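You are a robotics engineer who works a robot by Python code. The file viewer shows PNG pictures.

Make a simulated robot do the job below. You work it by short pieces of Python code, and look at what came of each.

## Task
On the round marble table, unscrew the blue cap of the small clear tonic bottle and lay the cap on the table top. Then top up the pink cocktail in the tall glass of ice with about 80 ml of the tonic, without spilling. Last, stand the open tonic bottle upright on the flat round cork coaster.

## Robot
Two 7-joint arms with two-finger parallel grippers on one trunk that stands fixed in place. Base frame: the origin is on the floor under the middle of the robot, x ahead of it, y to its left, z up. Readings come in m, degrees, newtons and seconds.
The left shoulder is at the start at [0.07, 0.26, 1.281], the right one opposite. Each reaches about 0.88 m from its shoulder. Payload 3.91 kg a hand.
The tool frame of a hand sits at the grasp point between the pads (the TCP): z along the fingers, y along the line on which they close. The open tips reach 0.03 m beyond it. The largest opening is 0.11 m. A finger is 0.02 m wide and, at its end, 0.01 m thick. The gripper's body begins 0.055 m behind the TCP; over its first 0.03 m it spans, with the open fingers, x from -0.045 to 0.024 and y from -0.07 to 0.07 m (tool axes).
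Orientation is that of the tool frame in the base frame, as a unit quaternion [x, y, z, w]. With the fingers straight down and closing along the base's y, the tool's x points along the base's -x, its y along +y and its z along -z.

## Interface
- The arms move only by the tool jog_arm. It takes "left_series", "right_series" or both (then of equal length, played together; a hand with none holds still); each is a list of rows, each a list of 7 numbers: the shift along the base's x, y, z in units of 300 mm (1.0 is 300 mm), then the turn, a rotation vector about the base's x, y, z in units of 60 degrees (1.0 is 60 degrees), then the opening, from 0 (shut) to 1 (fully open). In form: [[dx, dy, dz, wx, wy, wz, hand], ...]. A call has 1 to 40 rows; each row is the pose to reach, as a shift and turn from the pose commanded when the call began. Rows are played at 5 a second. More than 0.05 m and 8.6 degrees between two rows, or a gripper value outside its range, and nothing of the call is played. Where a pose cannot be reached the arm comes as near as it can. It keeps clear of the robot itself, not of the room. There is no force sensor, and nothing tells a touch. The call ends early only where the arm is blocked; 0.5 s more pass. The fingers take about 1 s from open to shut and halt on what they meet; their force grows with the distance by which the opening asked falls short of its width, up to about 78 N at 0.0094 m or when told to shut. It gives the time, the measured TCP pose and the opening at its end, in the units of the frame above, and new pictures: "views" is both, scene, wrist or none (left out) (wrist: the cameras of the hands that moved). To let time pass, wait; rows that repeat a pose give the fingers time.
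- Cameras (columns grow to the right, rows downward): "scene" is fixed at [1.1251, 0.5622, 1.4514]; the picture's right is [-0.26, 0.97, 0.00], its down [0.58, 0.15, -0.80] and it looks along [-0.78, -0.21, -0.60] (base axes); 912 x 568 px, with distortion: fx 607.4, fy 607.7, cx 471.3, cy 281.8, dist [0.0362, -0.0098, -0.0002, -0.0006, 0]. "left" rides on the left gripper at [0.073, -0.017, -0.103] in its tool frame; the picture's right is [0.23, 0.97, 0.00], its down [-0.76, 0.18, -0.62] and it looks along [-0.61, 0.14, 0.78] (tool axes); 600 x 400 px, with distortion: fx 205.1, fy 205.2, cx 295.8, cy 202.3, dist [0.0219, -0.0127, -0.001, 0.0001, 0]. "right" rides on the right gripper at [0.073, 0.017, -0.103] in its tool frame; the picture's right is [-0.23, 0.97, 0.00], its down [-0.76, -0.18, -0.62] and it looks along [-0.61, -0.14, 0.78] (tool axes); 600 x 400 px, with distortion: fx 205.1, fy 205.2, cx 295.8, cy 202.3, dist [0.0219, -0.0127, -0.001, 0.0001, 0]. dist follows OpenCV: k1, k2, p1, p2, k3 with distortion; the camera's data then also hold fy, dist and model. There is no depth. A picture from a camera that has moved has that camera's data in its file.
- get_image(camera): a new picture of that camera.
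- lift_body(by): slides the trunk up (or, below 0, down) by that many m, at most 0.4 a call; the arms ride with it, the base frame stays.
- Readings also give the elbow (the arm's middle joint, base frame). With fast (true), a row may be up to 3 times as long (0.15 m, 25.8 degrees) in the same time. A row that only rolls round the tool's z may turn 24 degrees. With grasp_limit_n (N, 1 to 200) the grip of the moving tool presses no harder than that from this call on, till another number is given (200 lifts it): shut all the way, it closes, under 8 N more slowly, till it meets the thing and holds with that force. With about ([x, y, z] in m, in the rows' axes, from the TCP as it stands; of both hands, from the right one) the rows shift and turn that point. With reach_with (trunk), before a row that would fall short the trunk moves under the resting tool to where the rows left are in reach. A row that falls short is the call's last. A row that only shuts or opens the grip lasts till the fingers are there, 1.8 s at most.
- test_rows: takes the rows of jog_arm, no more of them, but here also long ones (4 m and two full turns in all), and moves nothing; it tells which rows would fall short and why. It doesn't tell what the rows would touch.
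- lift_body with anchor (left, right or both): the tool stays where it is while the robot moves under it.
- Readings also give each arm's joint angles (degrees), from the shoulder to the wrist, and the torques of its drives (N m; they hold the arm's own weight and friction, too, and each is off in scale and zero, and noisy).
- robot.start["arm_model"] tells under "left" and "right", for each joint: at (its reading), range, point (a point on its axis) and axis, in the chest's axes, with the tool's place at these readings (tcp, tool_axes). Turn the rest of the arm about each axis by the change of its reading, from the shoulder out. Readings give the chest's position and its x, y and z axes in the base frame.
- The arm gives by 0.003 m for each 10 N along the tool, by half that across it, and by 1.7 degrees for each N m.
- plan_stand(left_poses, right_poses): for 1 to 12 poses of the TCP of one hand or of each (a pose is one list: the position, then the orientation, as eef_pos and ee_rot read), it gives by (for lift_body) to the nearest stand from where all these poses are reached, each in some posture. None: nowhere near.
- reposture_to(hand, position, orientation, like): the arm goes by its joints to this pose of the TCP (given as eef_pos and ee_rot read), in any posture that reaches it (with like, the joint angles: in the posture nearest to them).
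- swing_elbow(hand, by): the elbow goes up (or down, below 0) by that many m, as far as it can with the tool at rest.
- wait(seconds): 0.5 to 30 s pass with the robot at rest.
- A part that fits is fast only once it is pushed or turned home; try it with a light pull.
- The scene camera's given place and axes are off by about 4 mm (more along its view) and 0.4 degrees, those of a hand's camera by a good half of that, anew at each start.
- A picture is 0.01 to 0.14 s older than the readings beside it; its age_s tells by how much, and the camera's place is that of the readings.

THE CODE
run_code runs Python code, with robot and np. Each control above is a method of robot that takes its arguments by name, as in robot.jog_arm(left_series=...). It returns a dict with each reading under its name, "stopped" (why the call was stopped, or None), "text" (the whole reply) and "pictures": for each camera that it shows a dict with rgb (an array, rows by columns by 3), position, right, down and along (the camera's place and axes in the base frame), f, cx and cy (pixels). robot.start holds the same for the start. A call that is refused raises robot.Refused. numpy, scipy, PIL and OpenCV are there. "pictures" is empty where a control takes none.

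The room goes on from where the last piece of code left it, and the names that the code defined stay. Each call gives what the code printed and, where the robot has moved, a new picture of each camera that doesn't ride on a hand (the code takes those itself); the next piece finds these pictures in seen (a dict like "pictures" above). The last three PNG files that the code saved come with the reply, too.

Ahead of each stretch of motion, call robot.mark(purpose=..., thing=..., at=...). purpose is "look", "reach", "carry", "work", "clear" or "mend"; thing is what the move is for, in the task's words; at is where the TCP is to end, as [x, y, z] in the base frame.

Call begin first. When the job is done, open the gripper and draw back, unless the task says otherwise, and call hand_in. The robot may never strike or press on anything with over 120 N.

Request:
begin()

```text
The code runs in /workdir/runs/start0.
t: 0.0
left_eef_pos: [0.346, 0.518, 1.1774]
left_ee_rot: [0.0, 1.0, 0.0, 0.0]
left_width: 0.1101
left_joint angles: [-2.7, 125.2, 1.0, 121.5, -68.0, 28.3, 128.3]
left_joint torques: [9.35, 15.09, 7.89, -6.66, 0.02, -0.06, -0.13]
left_elbow: [0.1129, 0.568, 1.5002]
right_eef_pos: [0.5243, 0.0542, 1.1842]
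right_ee_rot: [0.001, 1.0, -0.001, 0.0]
right_width: 0.1102
right_joint angles: [135.1, -16.4, -135.1, 80.1, -34.7, 51.2, -165.1]
right_joint torques: [21.75, 7.65, 1.95, -5.31, 0.1, 0.1, -0.08]
right_elbow: [0.3367, -0.1325, 1.5188]
trunk travel left (down, up): [-0.791, 0.149]
chest position: [-0.0001, 0.0006, 1.2798]
chest axes: [[1.0, 0.0, -0.0001], [0.0, 1.0, -0.0003], [0.0001, 0.0003, 1.0]]
at 0 s; pictures: scene
```

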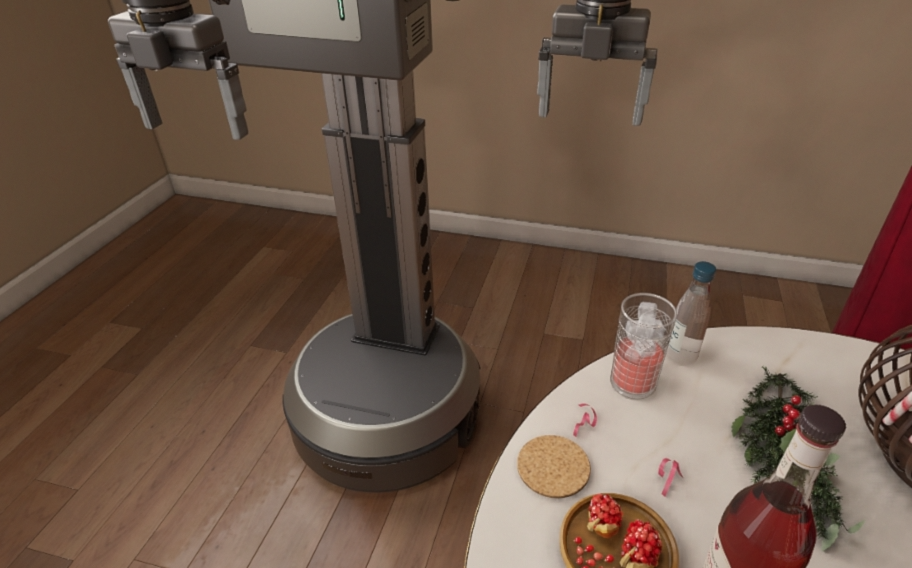

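```python
import numpy as np, cv2
from PIL import Image
print(robot.start.keys())
print(robot.start['arm_model'])
print(robot.start['text'])
pics={}
for c in ['scene','left','right']:
    r=robot.get_image(camera=c)
    p=r['pictures'][c]; pics[c]=p
    print(c,{k:v for k,v in p.items() if k!='rgb'})
Image.fromarray(pics['left']['rgb']).resize((1200,800),Image.LANCZOS).save('l.png')
Image.fromarray(pics['right']['rgb']).resize((1200,800),Image.LANCZOS).save('r.png')
Image.fromarray(pics['scene']['rgb']).crop((460,230,912,568)).resize((1356,1014),Image.LANCZOS).save('s.png')
print([m for m in dir(robot) if not m.startswith('_')])
```

```text
dict_keys(['stopped', 'text', 't', 'left_eef_pos', 'left_ee_rot', 'left_width', 'left_joint angles', 'left_joint torques', 'left_elbow', 'right_eef_pos', 'right_ee_rot', 'right_width', 'right_joint angles', 'right_joint torques', 'right_elbow', 'trunk travel left (down, up)', 'chest position', 'chest axes', 'pictures', 'arm_model'])
{'left': {'at': [-2.7, 125.25, 0.96, 121.53, -68.0, 28.29, 128.3], 'range': [[-66.0, 170.0], [-23.0, 147.0], [-147.0, 147.0], [2.0, 144.0], [-84.0, 84.0], [-115.0, 115.0], [-172.0, 172.0]], 'point': [[0.0698, 0.1874, 0.0001], [0.0698, 0.2598, 0.0002], [0.0729, 0.3525, 0.0656], [0.1111, 0.5684, 0.2174], [0.3224, 0.4889, 0.1555], [0.3452, 0.5177, 0.0872], [0.3452, 0.5177, 0.0322]], 'axis': [[0.0, -1.0, -0.0003], [0.9989, 0.0, -0.047], [-0.0271, -0.8165, -0.5767], [-0.0216, 0.5773, -0.8163], [-0.5457, -0.6909, -0.4742], [-0.7848, 0.6198, 0.0001], [-0.0002, -0.0003, 1.0]], 'slides': [False, False, False, False, False, False, False], 'tcp': [0.3452, 0.5178, -0.1028], 'tool_axes': [[-1.0, -0.0001, -0.0002], [-0.0001, 1.0, 0.0003], [0.0002, 0.0003, -1.0]]}, 'right': {'at': [135.1, -16.42, -135.14, 80.09, -34.73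, 51.25, -165.08], 'range': [[-66.0, 170.0], [-23.0, 147.0], [-147.0, 147.0], [2.0, 144.0], [-84.0, 84.0], [-115.0, 115.0], [-172.0, 172.0]], 'point': [[0.0698, -0.1882, 0.0], [0.0698, -0.2605, 0.0], [0.1467, -0.2285, 0.0772], [0.3372, -0.1326, 0.2373], [0.4656, 0.0384, 0.142], [0.524, 0.0539, 0.0935], [0.524, 0.0539, 0.0385]], 'axis': [[0.0, -1.0, -0.0003], [0.7084, 0.0002, -0.7058], [0.677, 0.2825, 0.6796], [-0.6412, 0.6798, 0.3561], [0.6047, 0.1618, 0.7799], [-0.2577, 0.9662, -0.0006], [0.0002, -0.0006, -1.0]], 'slides': [False, False, False, False, False, False, False], 'tcp': [0.5241, 0.0538, -0.0965], 'tool_axes': [[-1.0, -0.0003, -0.0002], [-0.0003, 1.0, -0.0006], [0.0002, -0.0006, -1.0]]}}
t: 0.0
left_eef_pos: [0.346, 0.518, 1.1774]
left_ee_rot: [0.0, 1.0, 0.0, 0.0]
left_width: 0.1101
left_joint angles: [-2.7, 125.2, 1.0, 121.5, -68.0, 28.3, 128.3]
left_joint torques: [9.35, 15.09, 7.89, -6.66, 0.02, -0.06, -0.13]
left_elbow: [0.1129, 0.568, 1.5002]
right_eef_pos: [0.5243, 0.0542, 1.1842]
right_ee_rot: [0.001, 1.0, -0.001, 0.0]
right_width: 0.1102
right_joint angles: [135.1, -16.4, -135.1, 80.1, -34.7, 51.2, -165.1]
right_joint torques: [21.75, 7.65, 1.95, -5.31, 0.1, 0.1, -0.08]
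right_elbow: [0.3367, -0.1325, 1.5188]
trunk travel left (down, up): [-0.791, 0.149]
chest position: [-0.0001, 0.0006, 1.2798]
chest axes: [[1.0, 0.0, -0.0001], [0.0, 1.0, -0.0003], [0.0001, 0.0003, 1.0]]
scene {'position': array([1.1251, 0.5622, 1.4514]), 'right': array([-0.2569,  0.9664,  0.    ]), 'down': array([ 0.5768,  0.1533, -0.8023]), 'along': array([-0.7754, -0.2061, -0.5969]), 'f': 607.4, 'cx': 471.3, 'cy': 281.8, 'fy': 607.7, 'dist': array([ 0.0362, -0.0098, -0.0002, -0.0006,  0.    ]), 'model': 'radial', 'age_s': 0.083}
left {'position': array([0.2716, 0.5008, 1.2814]), 'right': array([-2.289e-01,  9.734e-01,  4.000e-04]), 'down': array([0.7621, 0.1789, 0.6224]), 'along': array([ 0.6057,  0.1427, -0.7828]), 'f': 205.1, 'cx': 295.8, 'cy': 202.3, 'fy': 205.2, 'dist': array([ 0.0219, -0.0127, -0.001 ,  0.0001,  0.    ]), 'model': 'radial', 'age_s': 0.083}
right {'position': array([0.4495, 0.0735, 1.2874]), 'right': array([ 0.2264,  0.974 , -0.0018]), 'down': array([ 0.7624, -0.176 ,  0.6227]), 'along': array([ 0.6062, -0.1424, -0.7825]), 'f': 205.1, 'cx': 295.8, 'cy': 202.3, 'fy': 205.2, 'dist': array([ 0.0219, -0.0127, -0.001 ,  0.0001,  0.    ]), 'model': 'radial', 'age_s': 0.096}
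['Refused', 'start']
at 0 s; pictures: l.png, r.png, s.png
```

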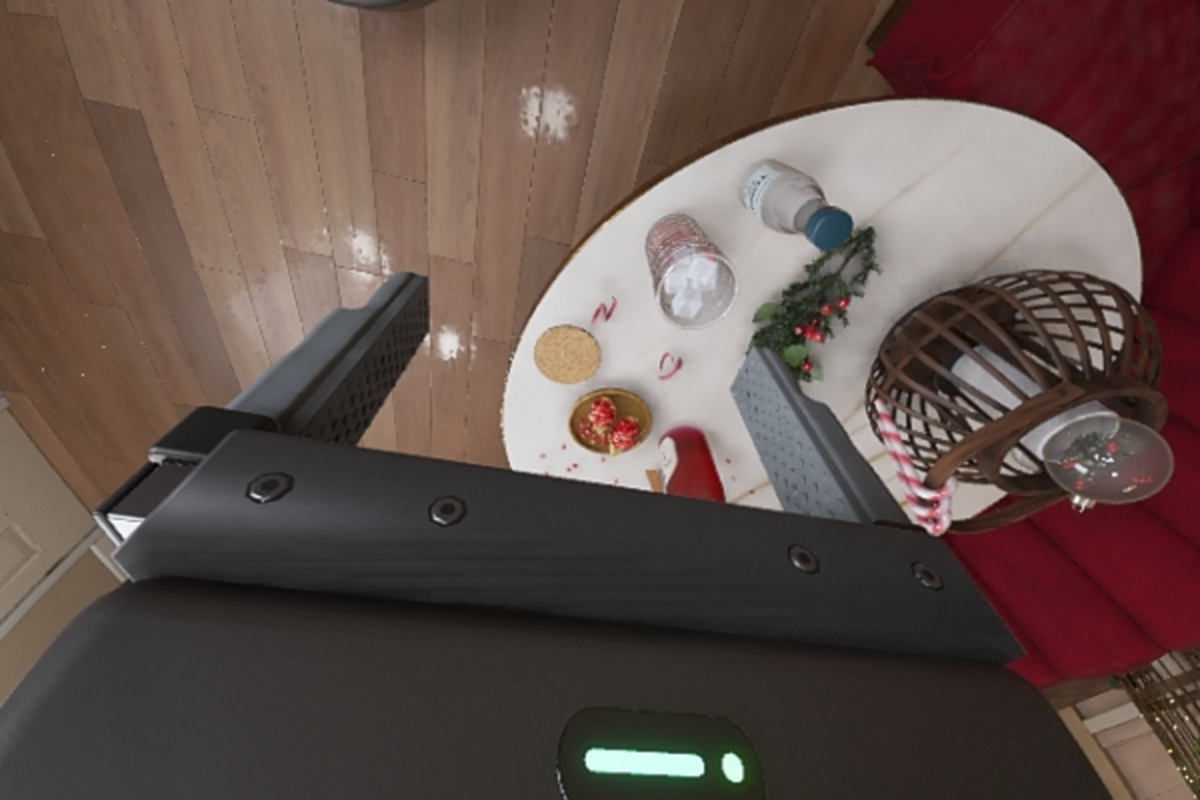

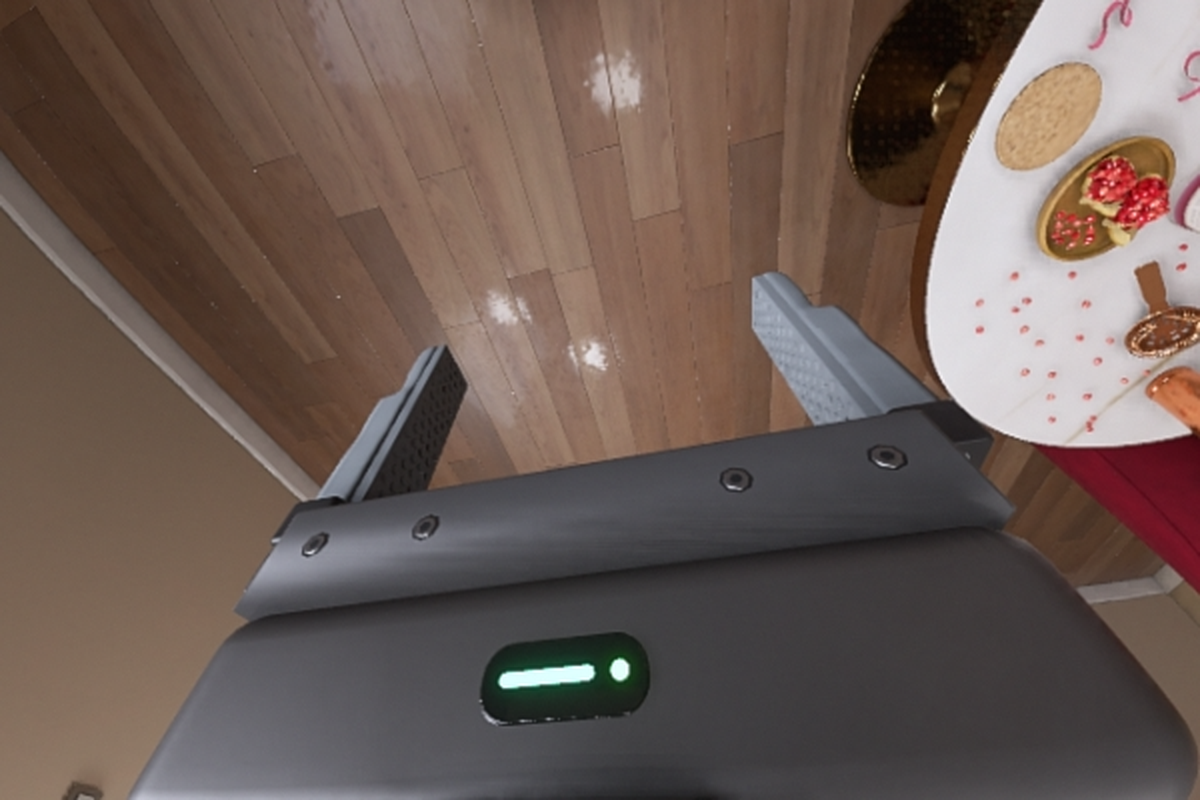

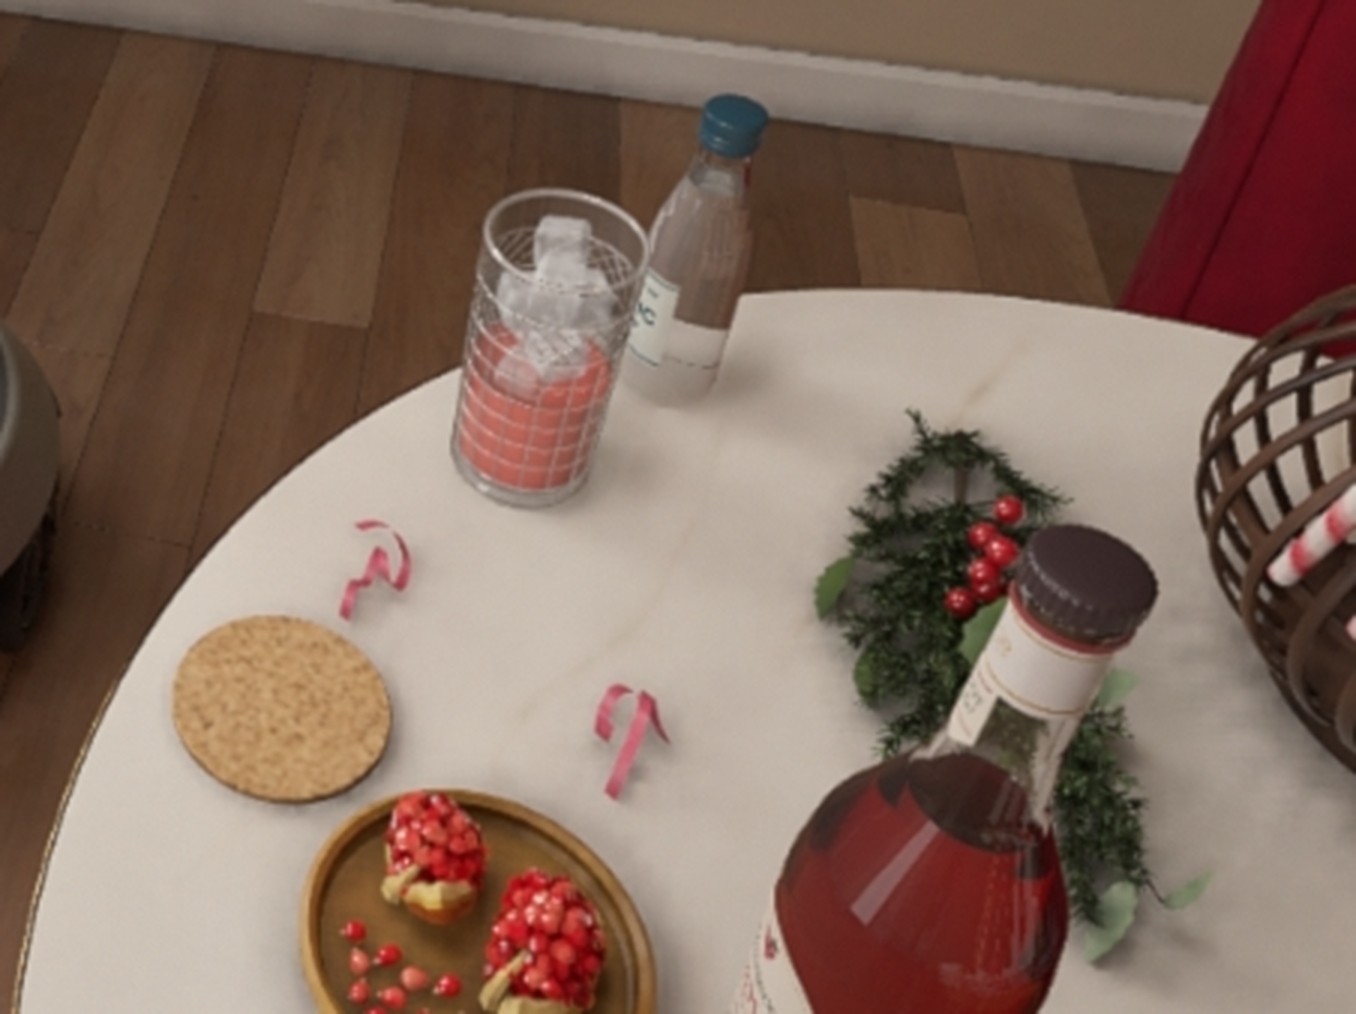

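```python
from scipy.spatial.transform import Rotation as Rot
from scipy.optimize import least_squares
def K(p): return np.array([[p['f'],0,p['cx']],[0,p.get('fy',p['f']),p['cy']],[0,0,1.]])
def Rc(p):
    M=np.array([p['right'],p['down'],p['along']],float)
    U,_,Vt=np.linalg.svd(M); return U@Vt
def ray(p,uv):
    n=cv2.undistortPointsIter(np.array([[uv]],float),K(p),np.array(p['dist'],float),None,None,(3,100,1e-9))[0,0]
    d=Rc(p).T@np.array([n[0],n[1],1.]); return np.array(p['position'],float),d/np.linalg.norm(d)
def proj(p,X):
    X=np.atleast_2d(np.array(X,float)); Xc=(X-np.array(p['position']))@Rc(p).T
    uv,_=cv2.projectPoints(Xc.reshape(-1,1,3),np.zeros(3),np.zeros(3),K(p),np.array(p['dist'],float))
    return uv.reshape(-1,2)
def onz(p,uv,z):
    o,d=ray(p,uv); return o+d*(z-o[2])/d[2]
def tri(*obs):
    A=np.zeros((3,3));b=np.zeros(3);L=[]
    for p,uv in obs:
        o,d=ray(p,uv);M=np.eye(3)-np.outer(d,d);A+=M;b+=M@o;L.append((o,M))
    X=np.linalg.solve(A,b);return X,[float(np.linalg.norm(M@(X-o))) for o,M in L]
def crop(p,box,s,name,pts=None,grid=10):
    x0,y0,x1,y1=box
    im=np.array(Image.fromarray(p['rgb']).crop(box).resize(((x1-x0)*s,(y1-y0)*s),Image.BICUBIC)).copy()
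    if grid:
        for u in range((x0//grid+1)*grid,x1,grid):
            X=int((u-x0+.5)*s); cv2.line(im,(X,0),(X,8),(255,255,0),1); cv2.putText(im,str(u),(X-12,20),0,.38,(255,255,0),1)
        for v in range((y0//grid+1)*grid,y1,grid):
            Y=int((v-y0+.5)*s); cv2.line(im,(0,Y),(8,Y),(255,255,0),1); cv2.putText(im,str(v),(10,Y+4),0,.38,(255,255,0),1)
    if pts is not None:
        for q in pts:
            cv2.circle(im,(int((q[0]-x0+.5)*s),int((q[1]-y0+.5)*s)),1,(0,255,0),-1)
    Image.fromarray(im).save(name); return im
P0=pics
crop(P0['scene'],(590,250,740,410),7,'a.png')
crop(P0['left'],(300,60,450,180),8,'b.png')
crop(P0['left'],(240,130,370,250),8,'c.png')
```

```text
at 0 s; pictures: a.png, b.png, c.png
```

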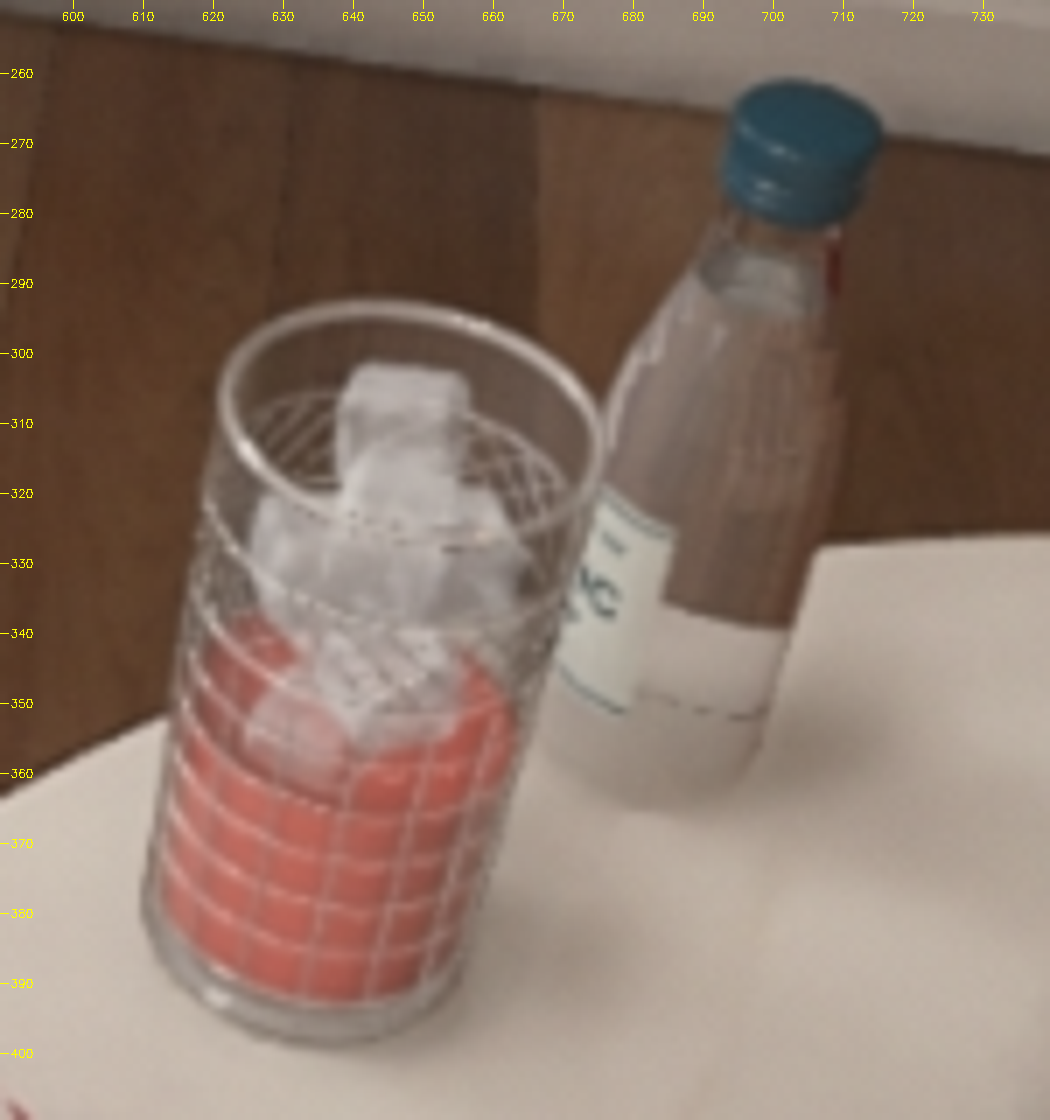

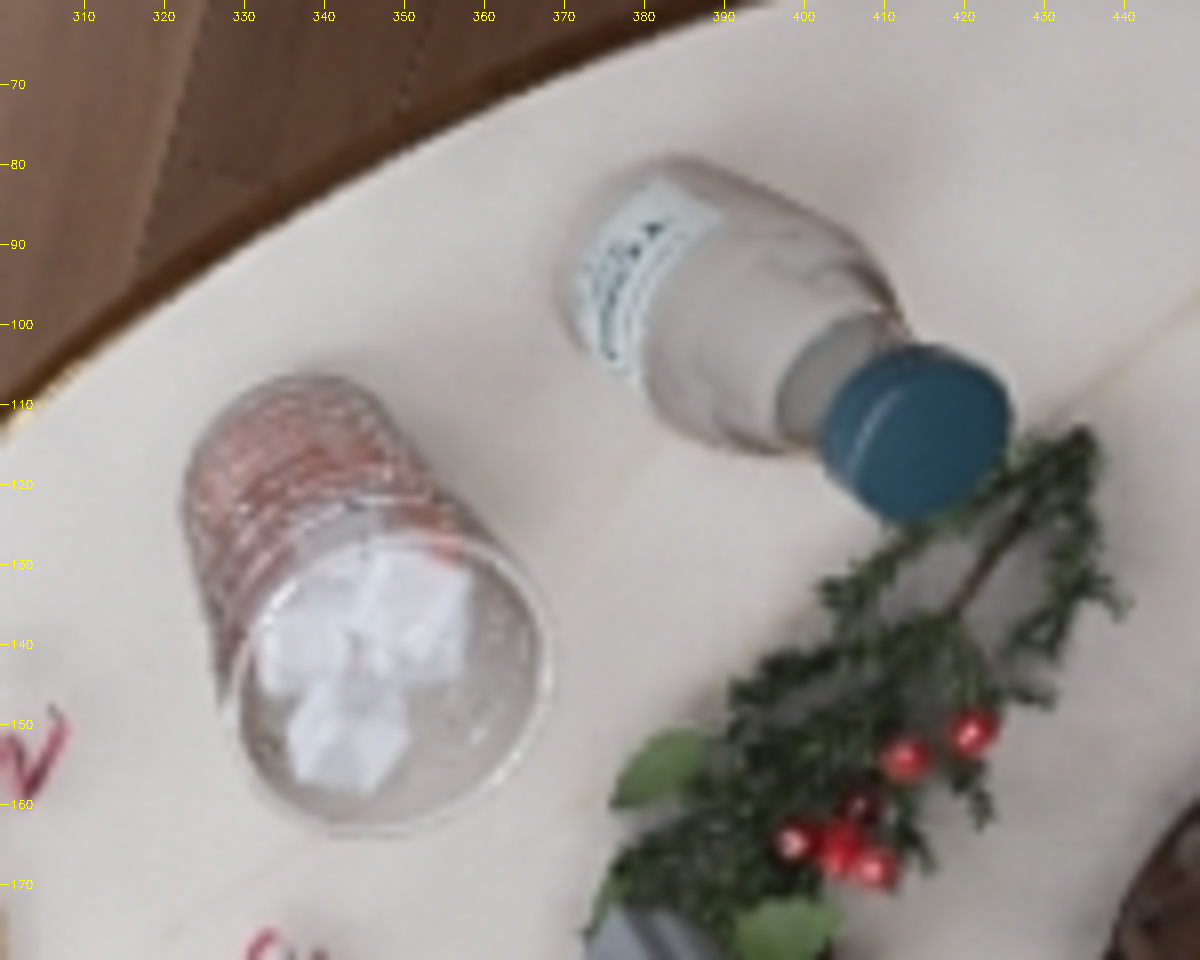

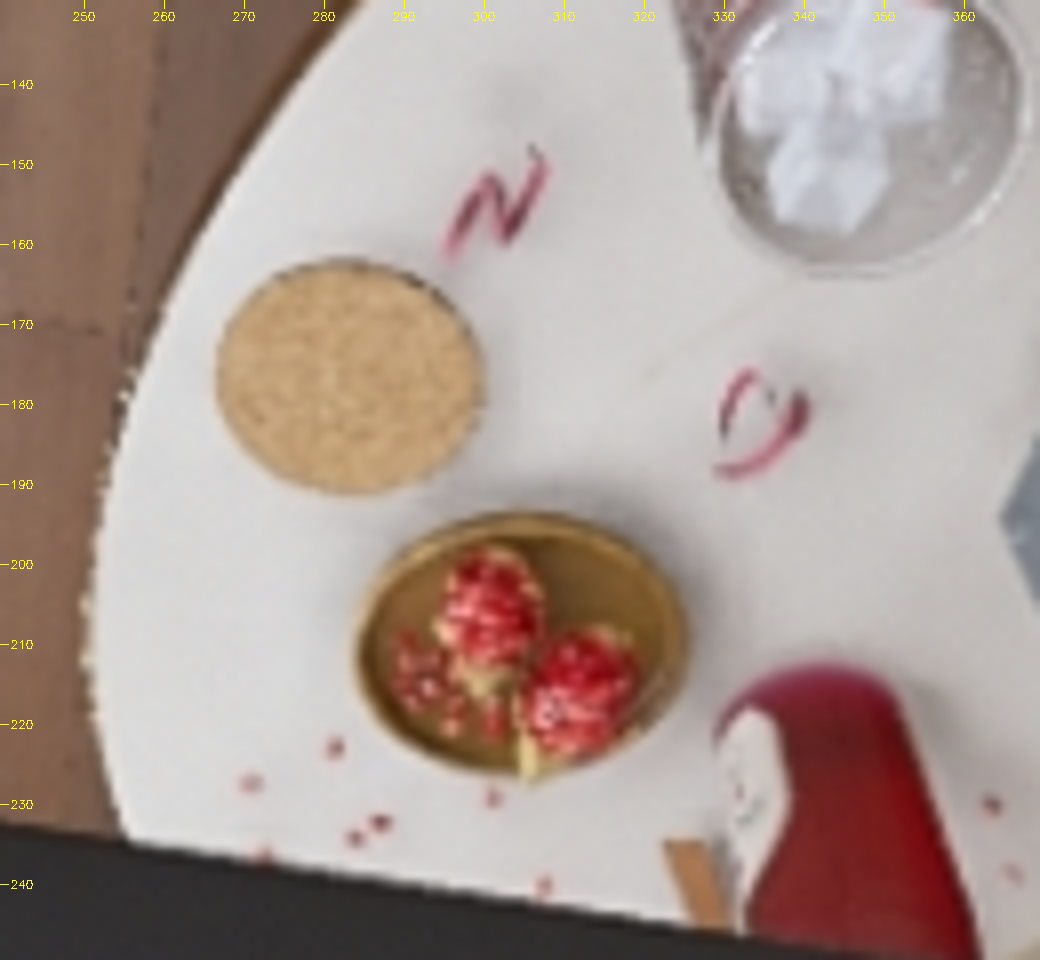

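```python
S,L,R=P0['scene'],P0['left'],P0['right']
print('cap top',tri((S,(704.7,266.5)),(L,(416.5,115))))
print('glass rim',tri((S,(648.3,310.3)),(L,(348.2,145))))
print('coaster',tri((S,(553.6,465.5)),(L,(283.3,176.6)),(R,(524.5,58))))
print('coaster',tri((S,(553.6,465.5)),(L,(283.3,176.6))),tri((L,(283.3,176.6)),(R,(524.5,58))))
print('berry',tri((S,(796,399.6)),(L,(421,151))))
crop(S,(500,380,700,568),6,'a.png')
crop(R,(470,0,600,140),8,'b.png')
crop(S,(700,300,912,568),4,'c.png',grid=20)
```

```text
cap top (array([0.32249377, 0.70932147, 0.93214472]), [0.00331917484976698, 0.0033191748497671965])
glass rim (array([0.40622538, 0.63554002, 0.89803678]), [0.0018627717835924774, 0.001862771783592501])
coaster (array([0.59304601, 0.53856104, 0.75261472]), [0.0016728379234550402, 0.0006379850785570275, 0.0020860073901726494])
coaster (array([0.5942165 , 0.53802819, 0.75183683]), [0.0003368742209855986, 0.0003368742209858944]) (array([0.59121341, 0.53788261, 0.75574741]), [0.0005446648027315602, 0.0005446648027316914])
berry (array([0.41780706, 0.85974223, 0.78945944]), [0.0020037857368966428, 0.0020037857368967404])
at 0 s; pictures: a.png, b.png, c.png
```

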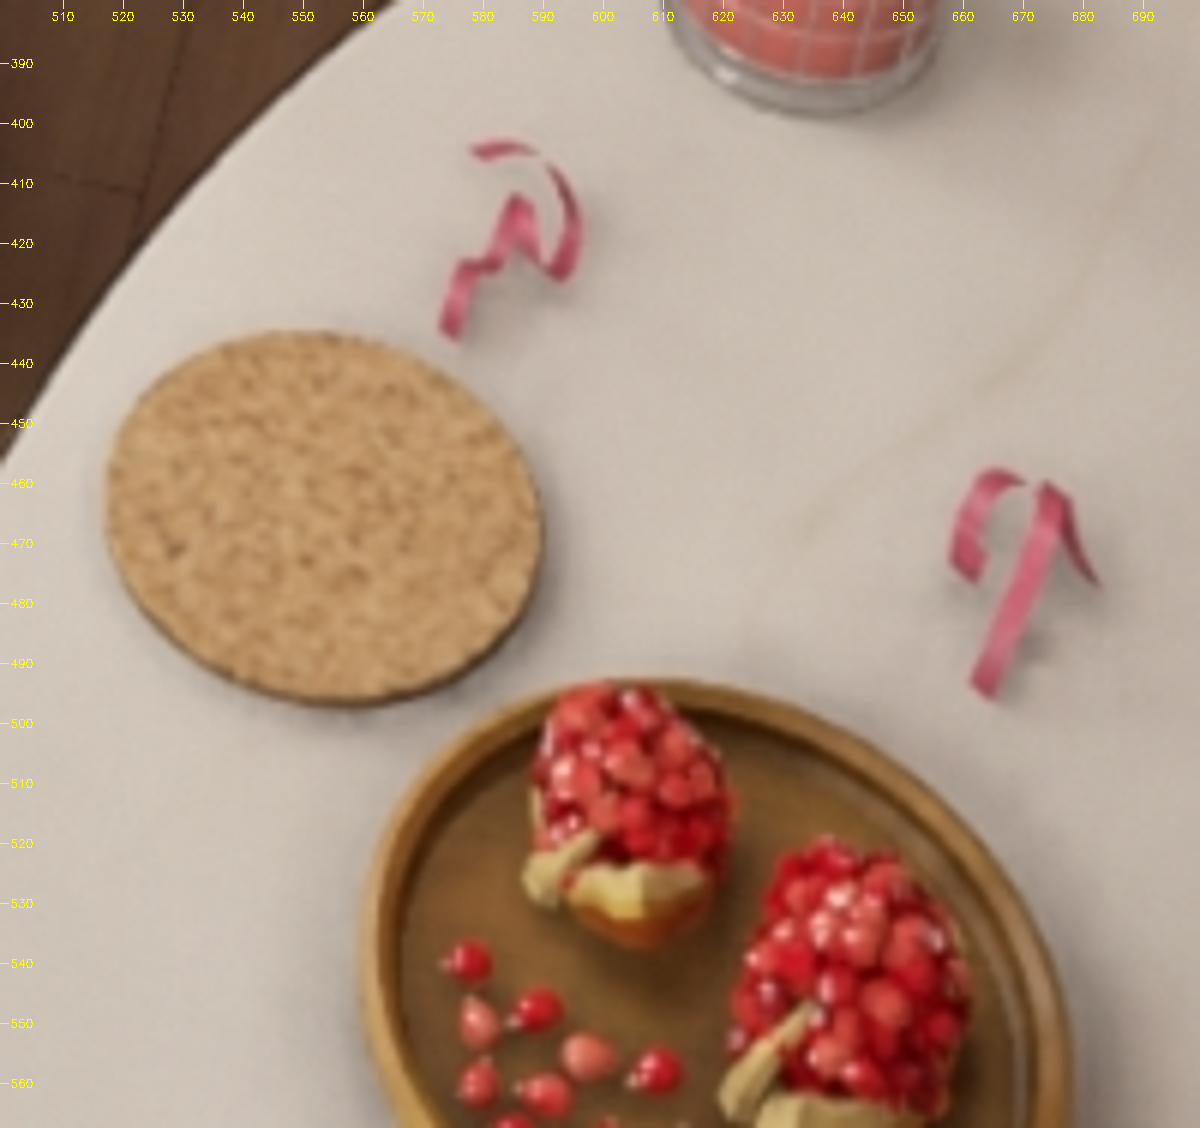

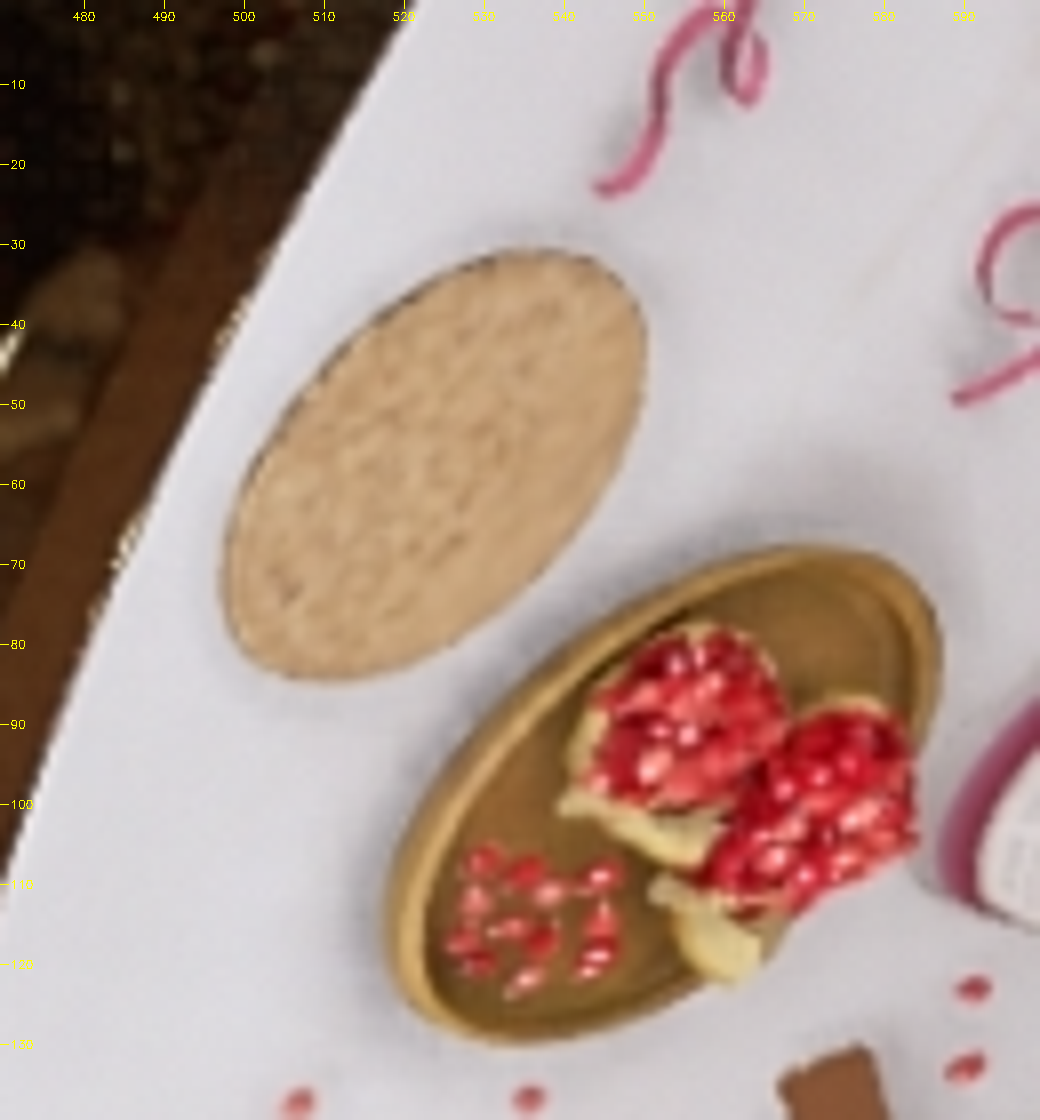

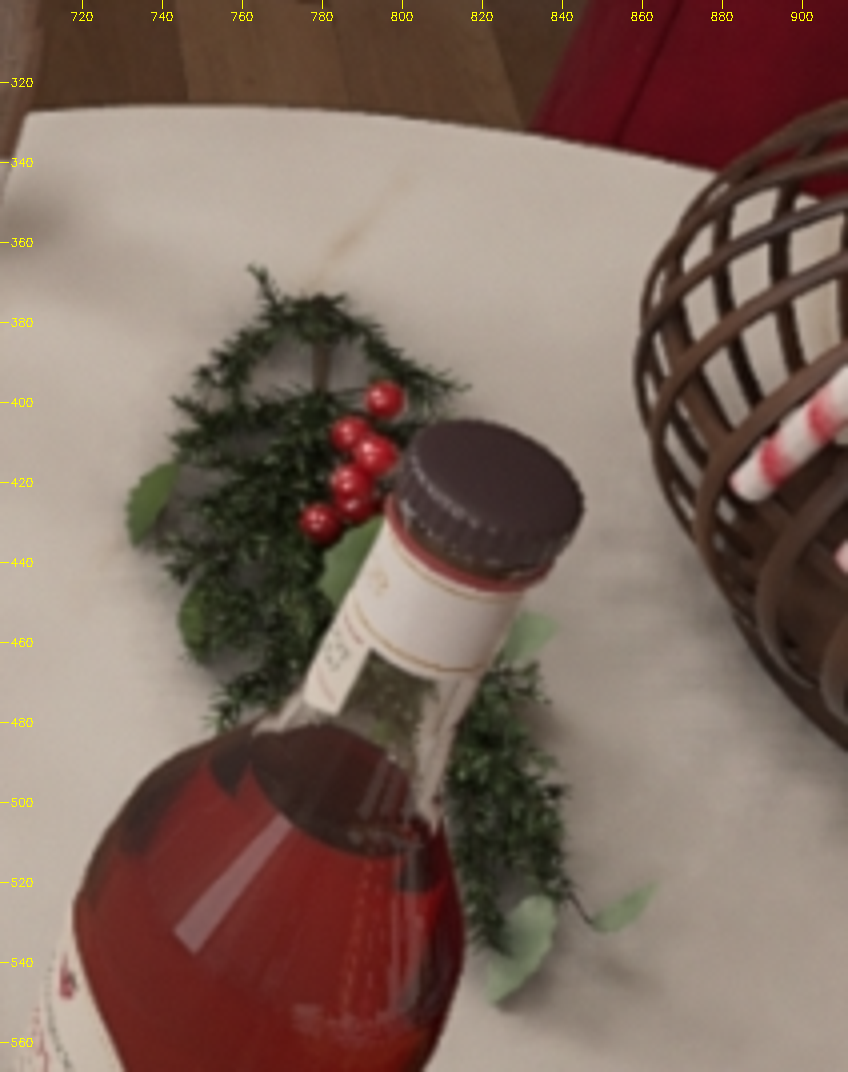

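```python
ZT=0.749
ed=[onz(S,uv,ZT) for uv in [(500,456),(530,417),(560,384),(590,363),(710,327.5),(750,326),(800,329),(850,336),(467,560),(480,498)]]
edL=[onz(L,uv,ZT) for uv in [(255.5,234),(251.3,210),(258,175),(270,149),(285,130),(301,112),(340,86),(395,60.5),(460,49),(530,66),(570,130)]]
def fitc(P):
    P=np.array(P)[:,:2]; r=least_squares(lambda x:np.linalg.norm(P-x[:2],axis=1)-x[2],[.6,.9,.4]); return r.x,np.round(r.fun,4)
print(fitc(ed));print(fitc(edL))
def circ(c,r,z,n=40):
    t=np.linspace(0,2*np.pi,n,endpoint=False);return np.c_[c[0]+r*np.cos(t),c[1]+r*np.sin(t),np.full(n,z)]
B=np.array([0.322,0.709]);G=np.array([0.406,0.6355])
M=np.vstack([circ(B,.0155,.932),circ(B,.0155,.915),circ(B,.028,ZT),circ(B,.028,.84),circ(G,.037,.898),circ(G,.035,ZT)])
crop(S,(590,250,740,410),7,'a.png',proj(S,M))
crop(L,(300,60,450,180),8,'b.png',proj(L,M))
print('red bottle',onz(L,(341,222),ZT), onz(S,(822,424),1.05))
print('lantern', [onz(L,uv,0.88) for uv in [(435,190),(500,137),(578,185)]], onz(S,(860,390),0.88))
for uv in [(763,367),(815,395),(731,428),(745,400),(863,522)]: print('garland',onz(S,uv,0.76))
for uv in [(586,420),(668,475),(560,535),(608,493),(678,555)]: print(uv,onz(S,uv,0.76))
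```

```text
(array([0.69498335, 0.95286093, 0.49924645]), array([ 0.0006, -0.0037,  0.0006,  0.0015,  0.0004, -0.0003, -0.0009,
        0.0006, -0.0009,  0.0022]))
(array([0.69763601, 0.9536785 , 0.49898329]), array([-0.0003, -0.0001, -0.0009,  0.0018, -0.    ,  0.0026, -0.0029,
       -0.0013,  0.0005,  0.001 , -0.0002]))
red bottle [0.73440622 0.77636181 0.749     ] [0.72058612 0.75774157 1.05      ]
lantern [array([0.47081112, 0.88680181, 0.88      ]), array([0.32935862, 0.9302945 , 0.88      ]), array([0.38063723, 1.2098908 , 0.88      ])] [0.47755447 0.89642657 0.88      ]
garland [0.3272995  0.83146795 0.76      ]
garland [0.37047071 0.89958897 0.76      ]
garland [0.47037862 0.77334833 0.76      ]
garland [0.4087564  0.79754044 0.76      ]
garland [0.58199864 0.91753388 0.76      ]
(586, 420) [0.50994589 0.5717079  0.76      ]
(668, 475) [0.57558127 0.68693327 0.76      ]
(560, 535) [0.69807613 0.56051943 0.76      ]
(608, 493) [0.62407045 0.61227154 0.76      ]
(678, 555) [0.68657641 0.6984619  0.76      ]
at 0 s; pictures: a.png, b.png
```

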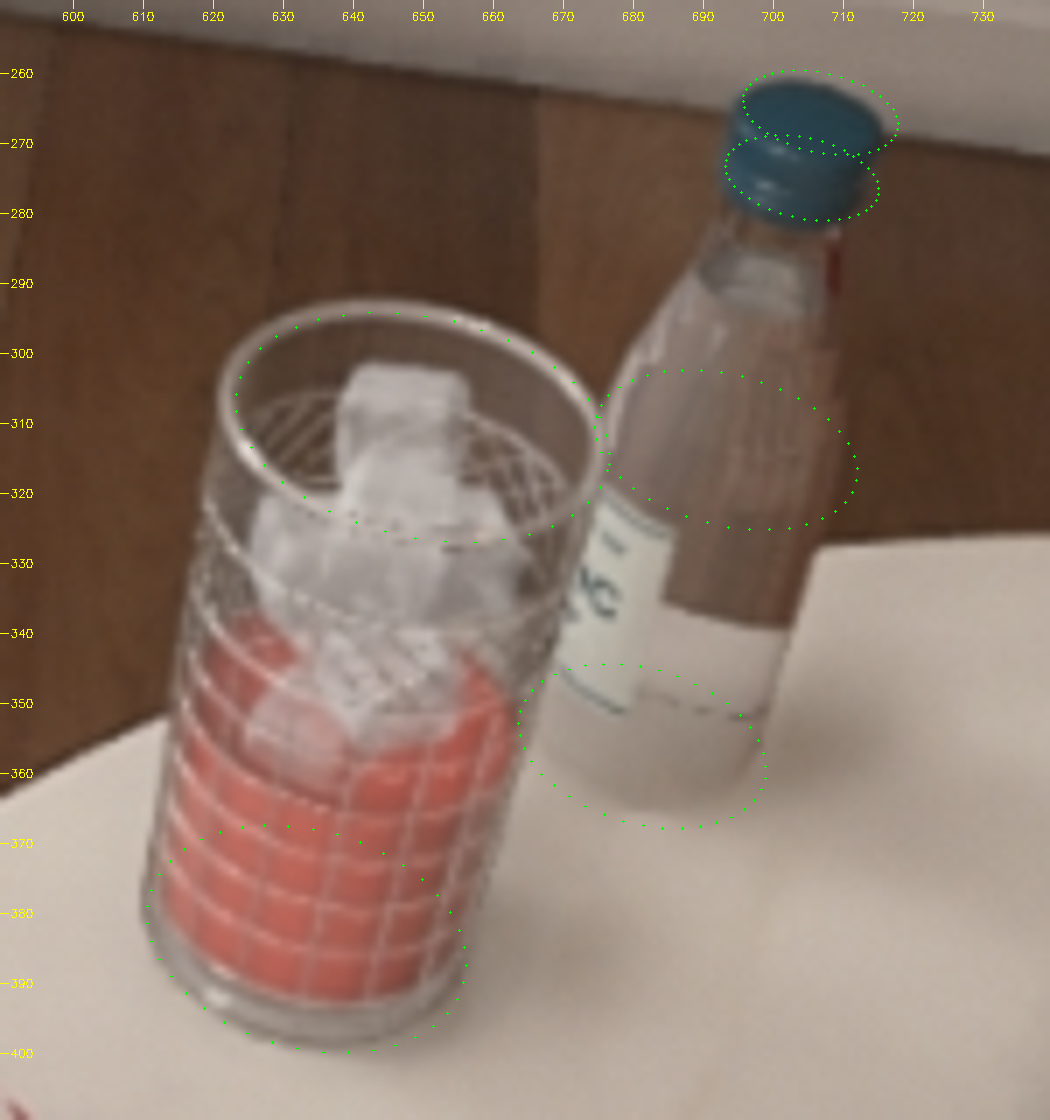

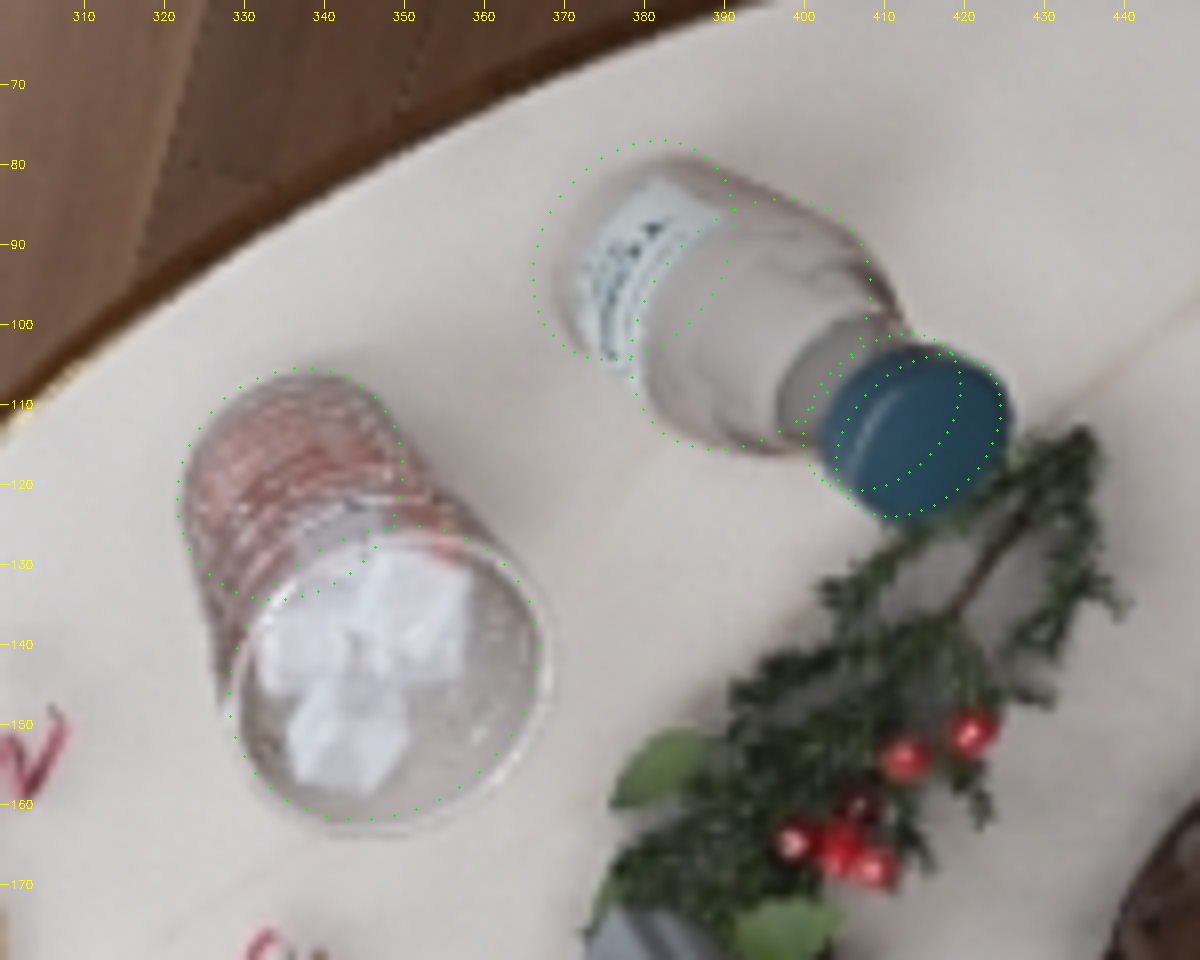

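```python
AM=robot.start['arm_model']
def fk(side,q,chest=np.array([0,0.0006,1.2798])):
    m=AM[side];Rm=np.eye(3);t=np.zeros(3);pts=[];axs=[]
    for i in range(7):
        a=np.array(m['axis'][i]);a/=np.linalg.norm(a);p=np.array(m['point'][i])
        pts.append(Rm@p+t+chest);axs.append(Rm@a)
        Ri=Rot.from_rotvec(a*np.radians(q[i]-m['at'][i])).as_matrix()
        t=Rm@(p-Ri@p)+t;Rm=Rm@Ri
    T=Rm@np.array(m['tool_axes']).T
    return Rm@np.array(m['tcp'])+t+chest,Rot.from_matrix(T),np.array(pts),np.array(axs)
def ik(side,q0,pos,rot,w=0.003):
    rg=np.array(AM[side]['range']);q0=np.clip(q0,rg[:,0]+.01,rg[:,1]-.01)
    def f(q):
        p,r,_,_=fk(side,q);return np.r_[(p-pos)*100,(r*rot.inv()).as_rotvec()*30,w*(q-q0)]
    s=least_squares(f,q0,bounds=(rg[:,0],rg[:,1]));return s.x,np.linalg.norm(s.fun[:3])*10,np.degrees(np.linalg.norm(s.fun[3:6])/30)
def down(psi): return Rot.from_euler('z',psi,degrees=True)*Rot.from_quat([0,1,0,0])
def horiz(yaw,pitch=0,roll=0):
    # fingers along yaw, pitched down by pitch, camera on top; roll about the tool z
    base=Rot.from_matrix(np.array([[0,0,1],[0,-1,0],[1,0,0]],float).T)
    return Rot.from_euler('z',yaw,degrees=True)*Rot.from_euler('y',pitch,degrees=True)*base*Rot.from_euler('z',roll,degrees=True)
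print(horiz(0).as_matrix())
print(robot.plan_stand(right_poses=[[0.48,0.53,0.775]+list(horiz(62,10).as_quat())])['text'])
print(robot.plan_stand(right_poses=[[0.322,0.709,0.8]+list(horiz(75,0).as_quat())])['text'])
ql=np.array(AM['left']['at']);qr=np.array(AM['right']['at'])
def follow(side,q,keys,n=12,pr=True):
    for (p1,rv) in keys:
        p0,r0,_,_=fk(side,q)
        if isinstance(rv,Rot): rv=(rv*r0.inv()).as_rotvec()
        worst=0
        for s in np.linspace(0,1,n+1)[1:]:
            q,e,ea=ik(side,q,p0+(np.array(p1)-p0)*s,Rot.from_rotvec(np.array(rv)*s)*r0);worst=max(worst,e,ea)
        if pr: print(side,np.round(p1,3),np.round(q,0),'elbow',np.round(fk(side,q)[2][3],2),'err %.1f'%worst)
    return q
zr=lambda a:np.array([0,0,np.radians(a)])
H=np.array([0.44,0.20,0.93])
q=follow('left',ql,[((.322,.709,.945),zr(-140)),(H+[0,0,.195],zr(-110)),(H+[0,0,.195],zr(320)),((.31,.73,.78),zr(-200)),((.31,.6,1.0),horiz(-10,50)),(H+[0,0,.07],horiz(-40)),((.406,.54,.9),horiz(10)),((.406,.53,.93),horiz(10,0,-90)),((.406,.53,.9),horiz(20)),((.593,.538,.825),horiz(45))])
for yaw in (70,90,110):
    q=follow('right',qr,[((.5,.05,1.05),Rot.from_euler('z',yaw-180,degrees=True).as_rotvec()),(H+[0,0,.025],horiz(yaw))])
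```

```text
[[ 0.  0.  1.]
 [ 0. -1.  0.]
 [ 1.  0.  0.]]
by: None
by: None
left [0.322 0.709 0.945] [-34. 112. -20.  88. -35.  20. -39.] elbow [0.17 0.61 1.38] err 0.0
left [0.44  0.2   1.125] [-66. 147.  80. 124. -81.  18. -69.] elbow [0.38 0.44 1.41] err 5.8
left [0.44  0.2   1.125] [-64. 147.  58.  76. -84.  45. 172.] elbow [0.38 0.44 1.41] err 161.1
left [0.31 0.73 0.78] [-66.  95.  -0.  84.  -4.  -1. -62.] elbow [0.11 0.64 1.26] err 31.4
left [0.31 0.6  1.  ] [-32. 124. -66. 119.  51.  -2. -87.] elbow [0.18 0.59 1.43] err 0.0
left [0.44 0.2  1.  ] [  -1.   53.  -42.  128.   14.   -5. -145.] elbow [0.09 0.55 1.04] err 0.0
left [0.406 0.54  0.9  ] [ -28.   54.  -24.  101.   52.    1. -130.] elbow [-0.01  0.56  1.06] err 0.0
left [0.406 0.53  0.93 ] [-34.  50. -11. 109.  43.  -1. -46.] elbow [-0.04  0.55  1.06] err 0.0
left [0.406 0.53  0.9  ] [ -26.   47.  -23.  105.   56.   -7. -140.] elbow [-0.02  0.53  1.03] err 0.0
left [0.593 0.538 0.825] [  17.   18.  -22.   54.   56.   -6. -146.] elbow [0.2  0.36 0.94] err 0.0
right [0.5  0.05 1.05] [ 112.  -11. -118.   85.  -59.   25.  -63.] elbow [ 0.41 -0.16  1.41] err 0.0
right [0.44  0.2   0.955] [  58.    4. -118.   89.   39.  -13. -123.] elbow [ 0.38 -0.26  1.06] err 0.0
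right [0.5  0.05 1.05] [ 114.  -12. -122.   85.  -55.   27.  -81.] elbow [ 0.41 -0.16  1.42] err 0.0
right [0.44  0.2   0.955] [  59.    6. -109.   81.   20.   14. -118.] elbow [ 0.39 -0.27  1.07] err 0.0
right [0.5  0.05 1.05] [ 116.  -13. -125.   86.  -50.   28.  -99.] elbow [ 0.4  -0.15  1.42] err 0.0
right [0.44  0.2   0.955] [  60.    1. -104.   66.    5.   42. -119.] elbow [ 0.4  -0.24  1.09] err 0.0
at 0 s; pictures: scene
```

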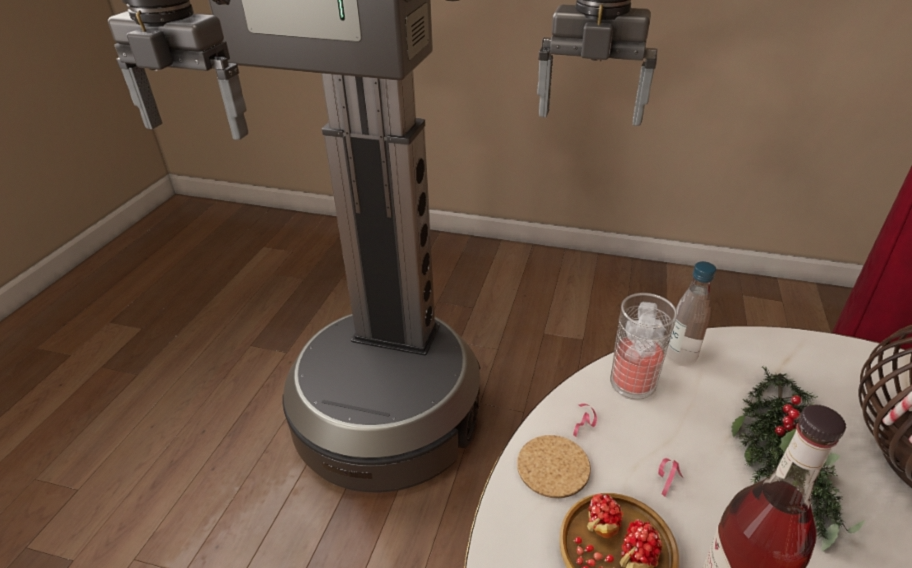

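```python
def ik(side,q0,pos,rot,w=0.004,wl=0.05):
    rg=np.array(AM[side]['range']);q0=np.clip(q0,rg[:,0]+.01,rg[:,1]-.01)
    def f(q):
        p,r,_,_=fk(side,q);mg=np.minimum(q-rg[:,0],rg[:,1]-q)[:6]
        return np.r_[(p-pos)*100,(r*rot.inv()).as_rotvec()*30,w*(q-q0),wl*(np.maximum(0,30-mg)/30)**2]
    s=least_squares(f,q0,bounds=(rg[:,0],rg[:,1]));return s.x,np.linalg.norm(s.fun[:3])*10,np.degrees(np.linalg.norm(s.fun[3:6])/30)
for H in [np.array([0.44,0.28,0.86]),np.array([0.40,0.32,0.86]),np.array([0.5,0.25,0.88])]:
    print('H',H)
    q=follow('left',ql,[((.322,.709,.945),zr(-120)),(H+[0,0,.195],zr(-130)),(H+[0,0,.195],zr(250))])
    q=follow('right',qr,[((.5,.05,1.05),zr(80-180)),(H+[0,0,.025],horiz(80))])
def row(dp,rv,g): return list(np.array(dp)/0.3)+list(np.degrees(np.array(rv))/60)+[g]
p0=np.array(robot.start['left_eef_pos'])
H=np.array([0.44,0.28,0.86])
for a in (-200,-230,-260):
    r=robot.test_rows(left_series=[row(np.array([.322,.709,.945])-p0,zr(-120),.5),row(H+[0,0,.195]-p0,zr(a),.5)])
    print(a,r['text'], r.keys())
```

```text
H [0.44 0.28 0.86]
left [0.322 0.709 0.945] [-33. 111. -19.  87. -37.  20. -20.] elbow [0.16 0.62 1.37] err 0.0
left [0.44  0.28  1.055] [-53. 147.  40. 125. -51.  10. -78.] elbow [0.35 0.45 1.46] err 0.0
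left [0.44  0.28  1.055] [-59. 142.  52. 125. -62.  10. 172.] elbow [0.35 0.47 1.43] err 0.0
right [0.5  0.05 1.05] [ 112.  -11. -117.   84.  -61.   24.  -74.] elbow [ 0.42 -0.16  1.4 ] err 0.0
right [0.44  0.28  0.885] [  48.  -10. -114.   57.   30.   11. -117.] elbow [ 0.34 -0.17  1.03] err 0.0
H [0.4  0.32 0.86]
left [0.322 0.709 0.945] [-33. 111. -19.  87. -37.  20. -20.] elbow [0.16 0.62 1.37] err 0.0
left [0.4   0.32  1.055] [-44. 147.  23. 133. -40.   7. -80.] elbow [0.31 0.46 1.5 ] err 0.0
left [0.4   0.32  1.055] [-49. 139.  37. 133. -54.   7. 170.] elbow [0.31 0.49 1.45] err 0.0
right [0.5  0.05 1.05] [ 112.  -11. -117.   84.  -61.   24.  -74.] elbow [ 0.42 -0.16  1.4 ] err 0.0
right [0.4   0.32  0.885] [  46.  -16. -117.   55.   32.    7. -117.] elbow [ 0.32 -0.13  1.02] err 0.0
H [0.5  0.25 0.88]
left [0.322 0.709 0.945] [-33. 111. -19.  87. -37.  20. -20.] elbow [0.16 0.62 1.37] err 0.0
left [0.5   0.25  1.075] [-65. 147.  62. 111. -70.  15. -85.] elbow [0.38 0.44 1.41] err 0.0
left [0.5   0.25  1.075] [-65. 147.  62. 111. -70.  15. 165.] elbow [0.38 0.44 1.41] err 0.0
right [0.5  0.05 1.05] [ 112.  -11. -117.   84.  -61.   24.  -74.] elbow [ 0.42 -0.16  1.4 ] err 0.0
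right [0.5   0.25  0.905] [  52.   -7. -109.   55.   25.   17. -114.] elbow [ 0.36 -0.19  1.04] err 0.0
-200 every row is in reach dict_keys(['stopped', 'text', 'every row is in reach', 'pictures'])
-230 every row is in reach dict_keys(['stopped', 'text', 'every row is in reach', 'pictures'])
-260 every row is in reach dict_keys(['stopped', 'text', 'every row is in reach', 'pictures'])
at 0 s; pictures: scene
```

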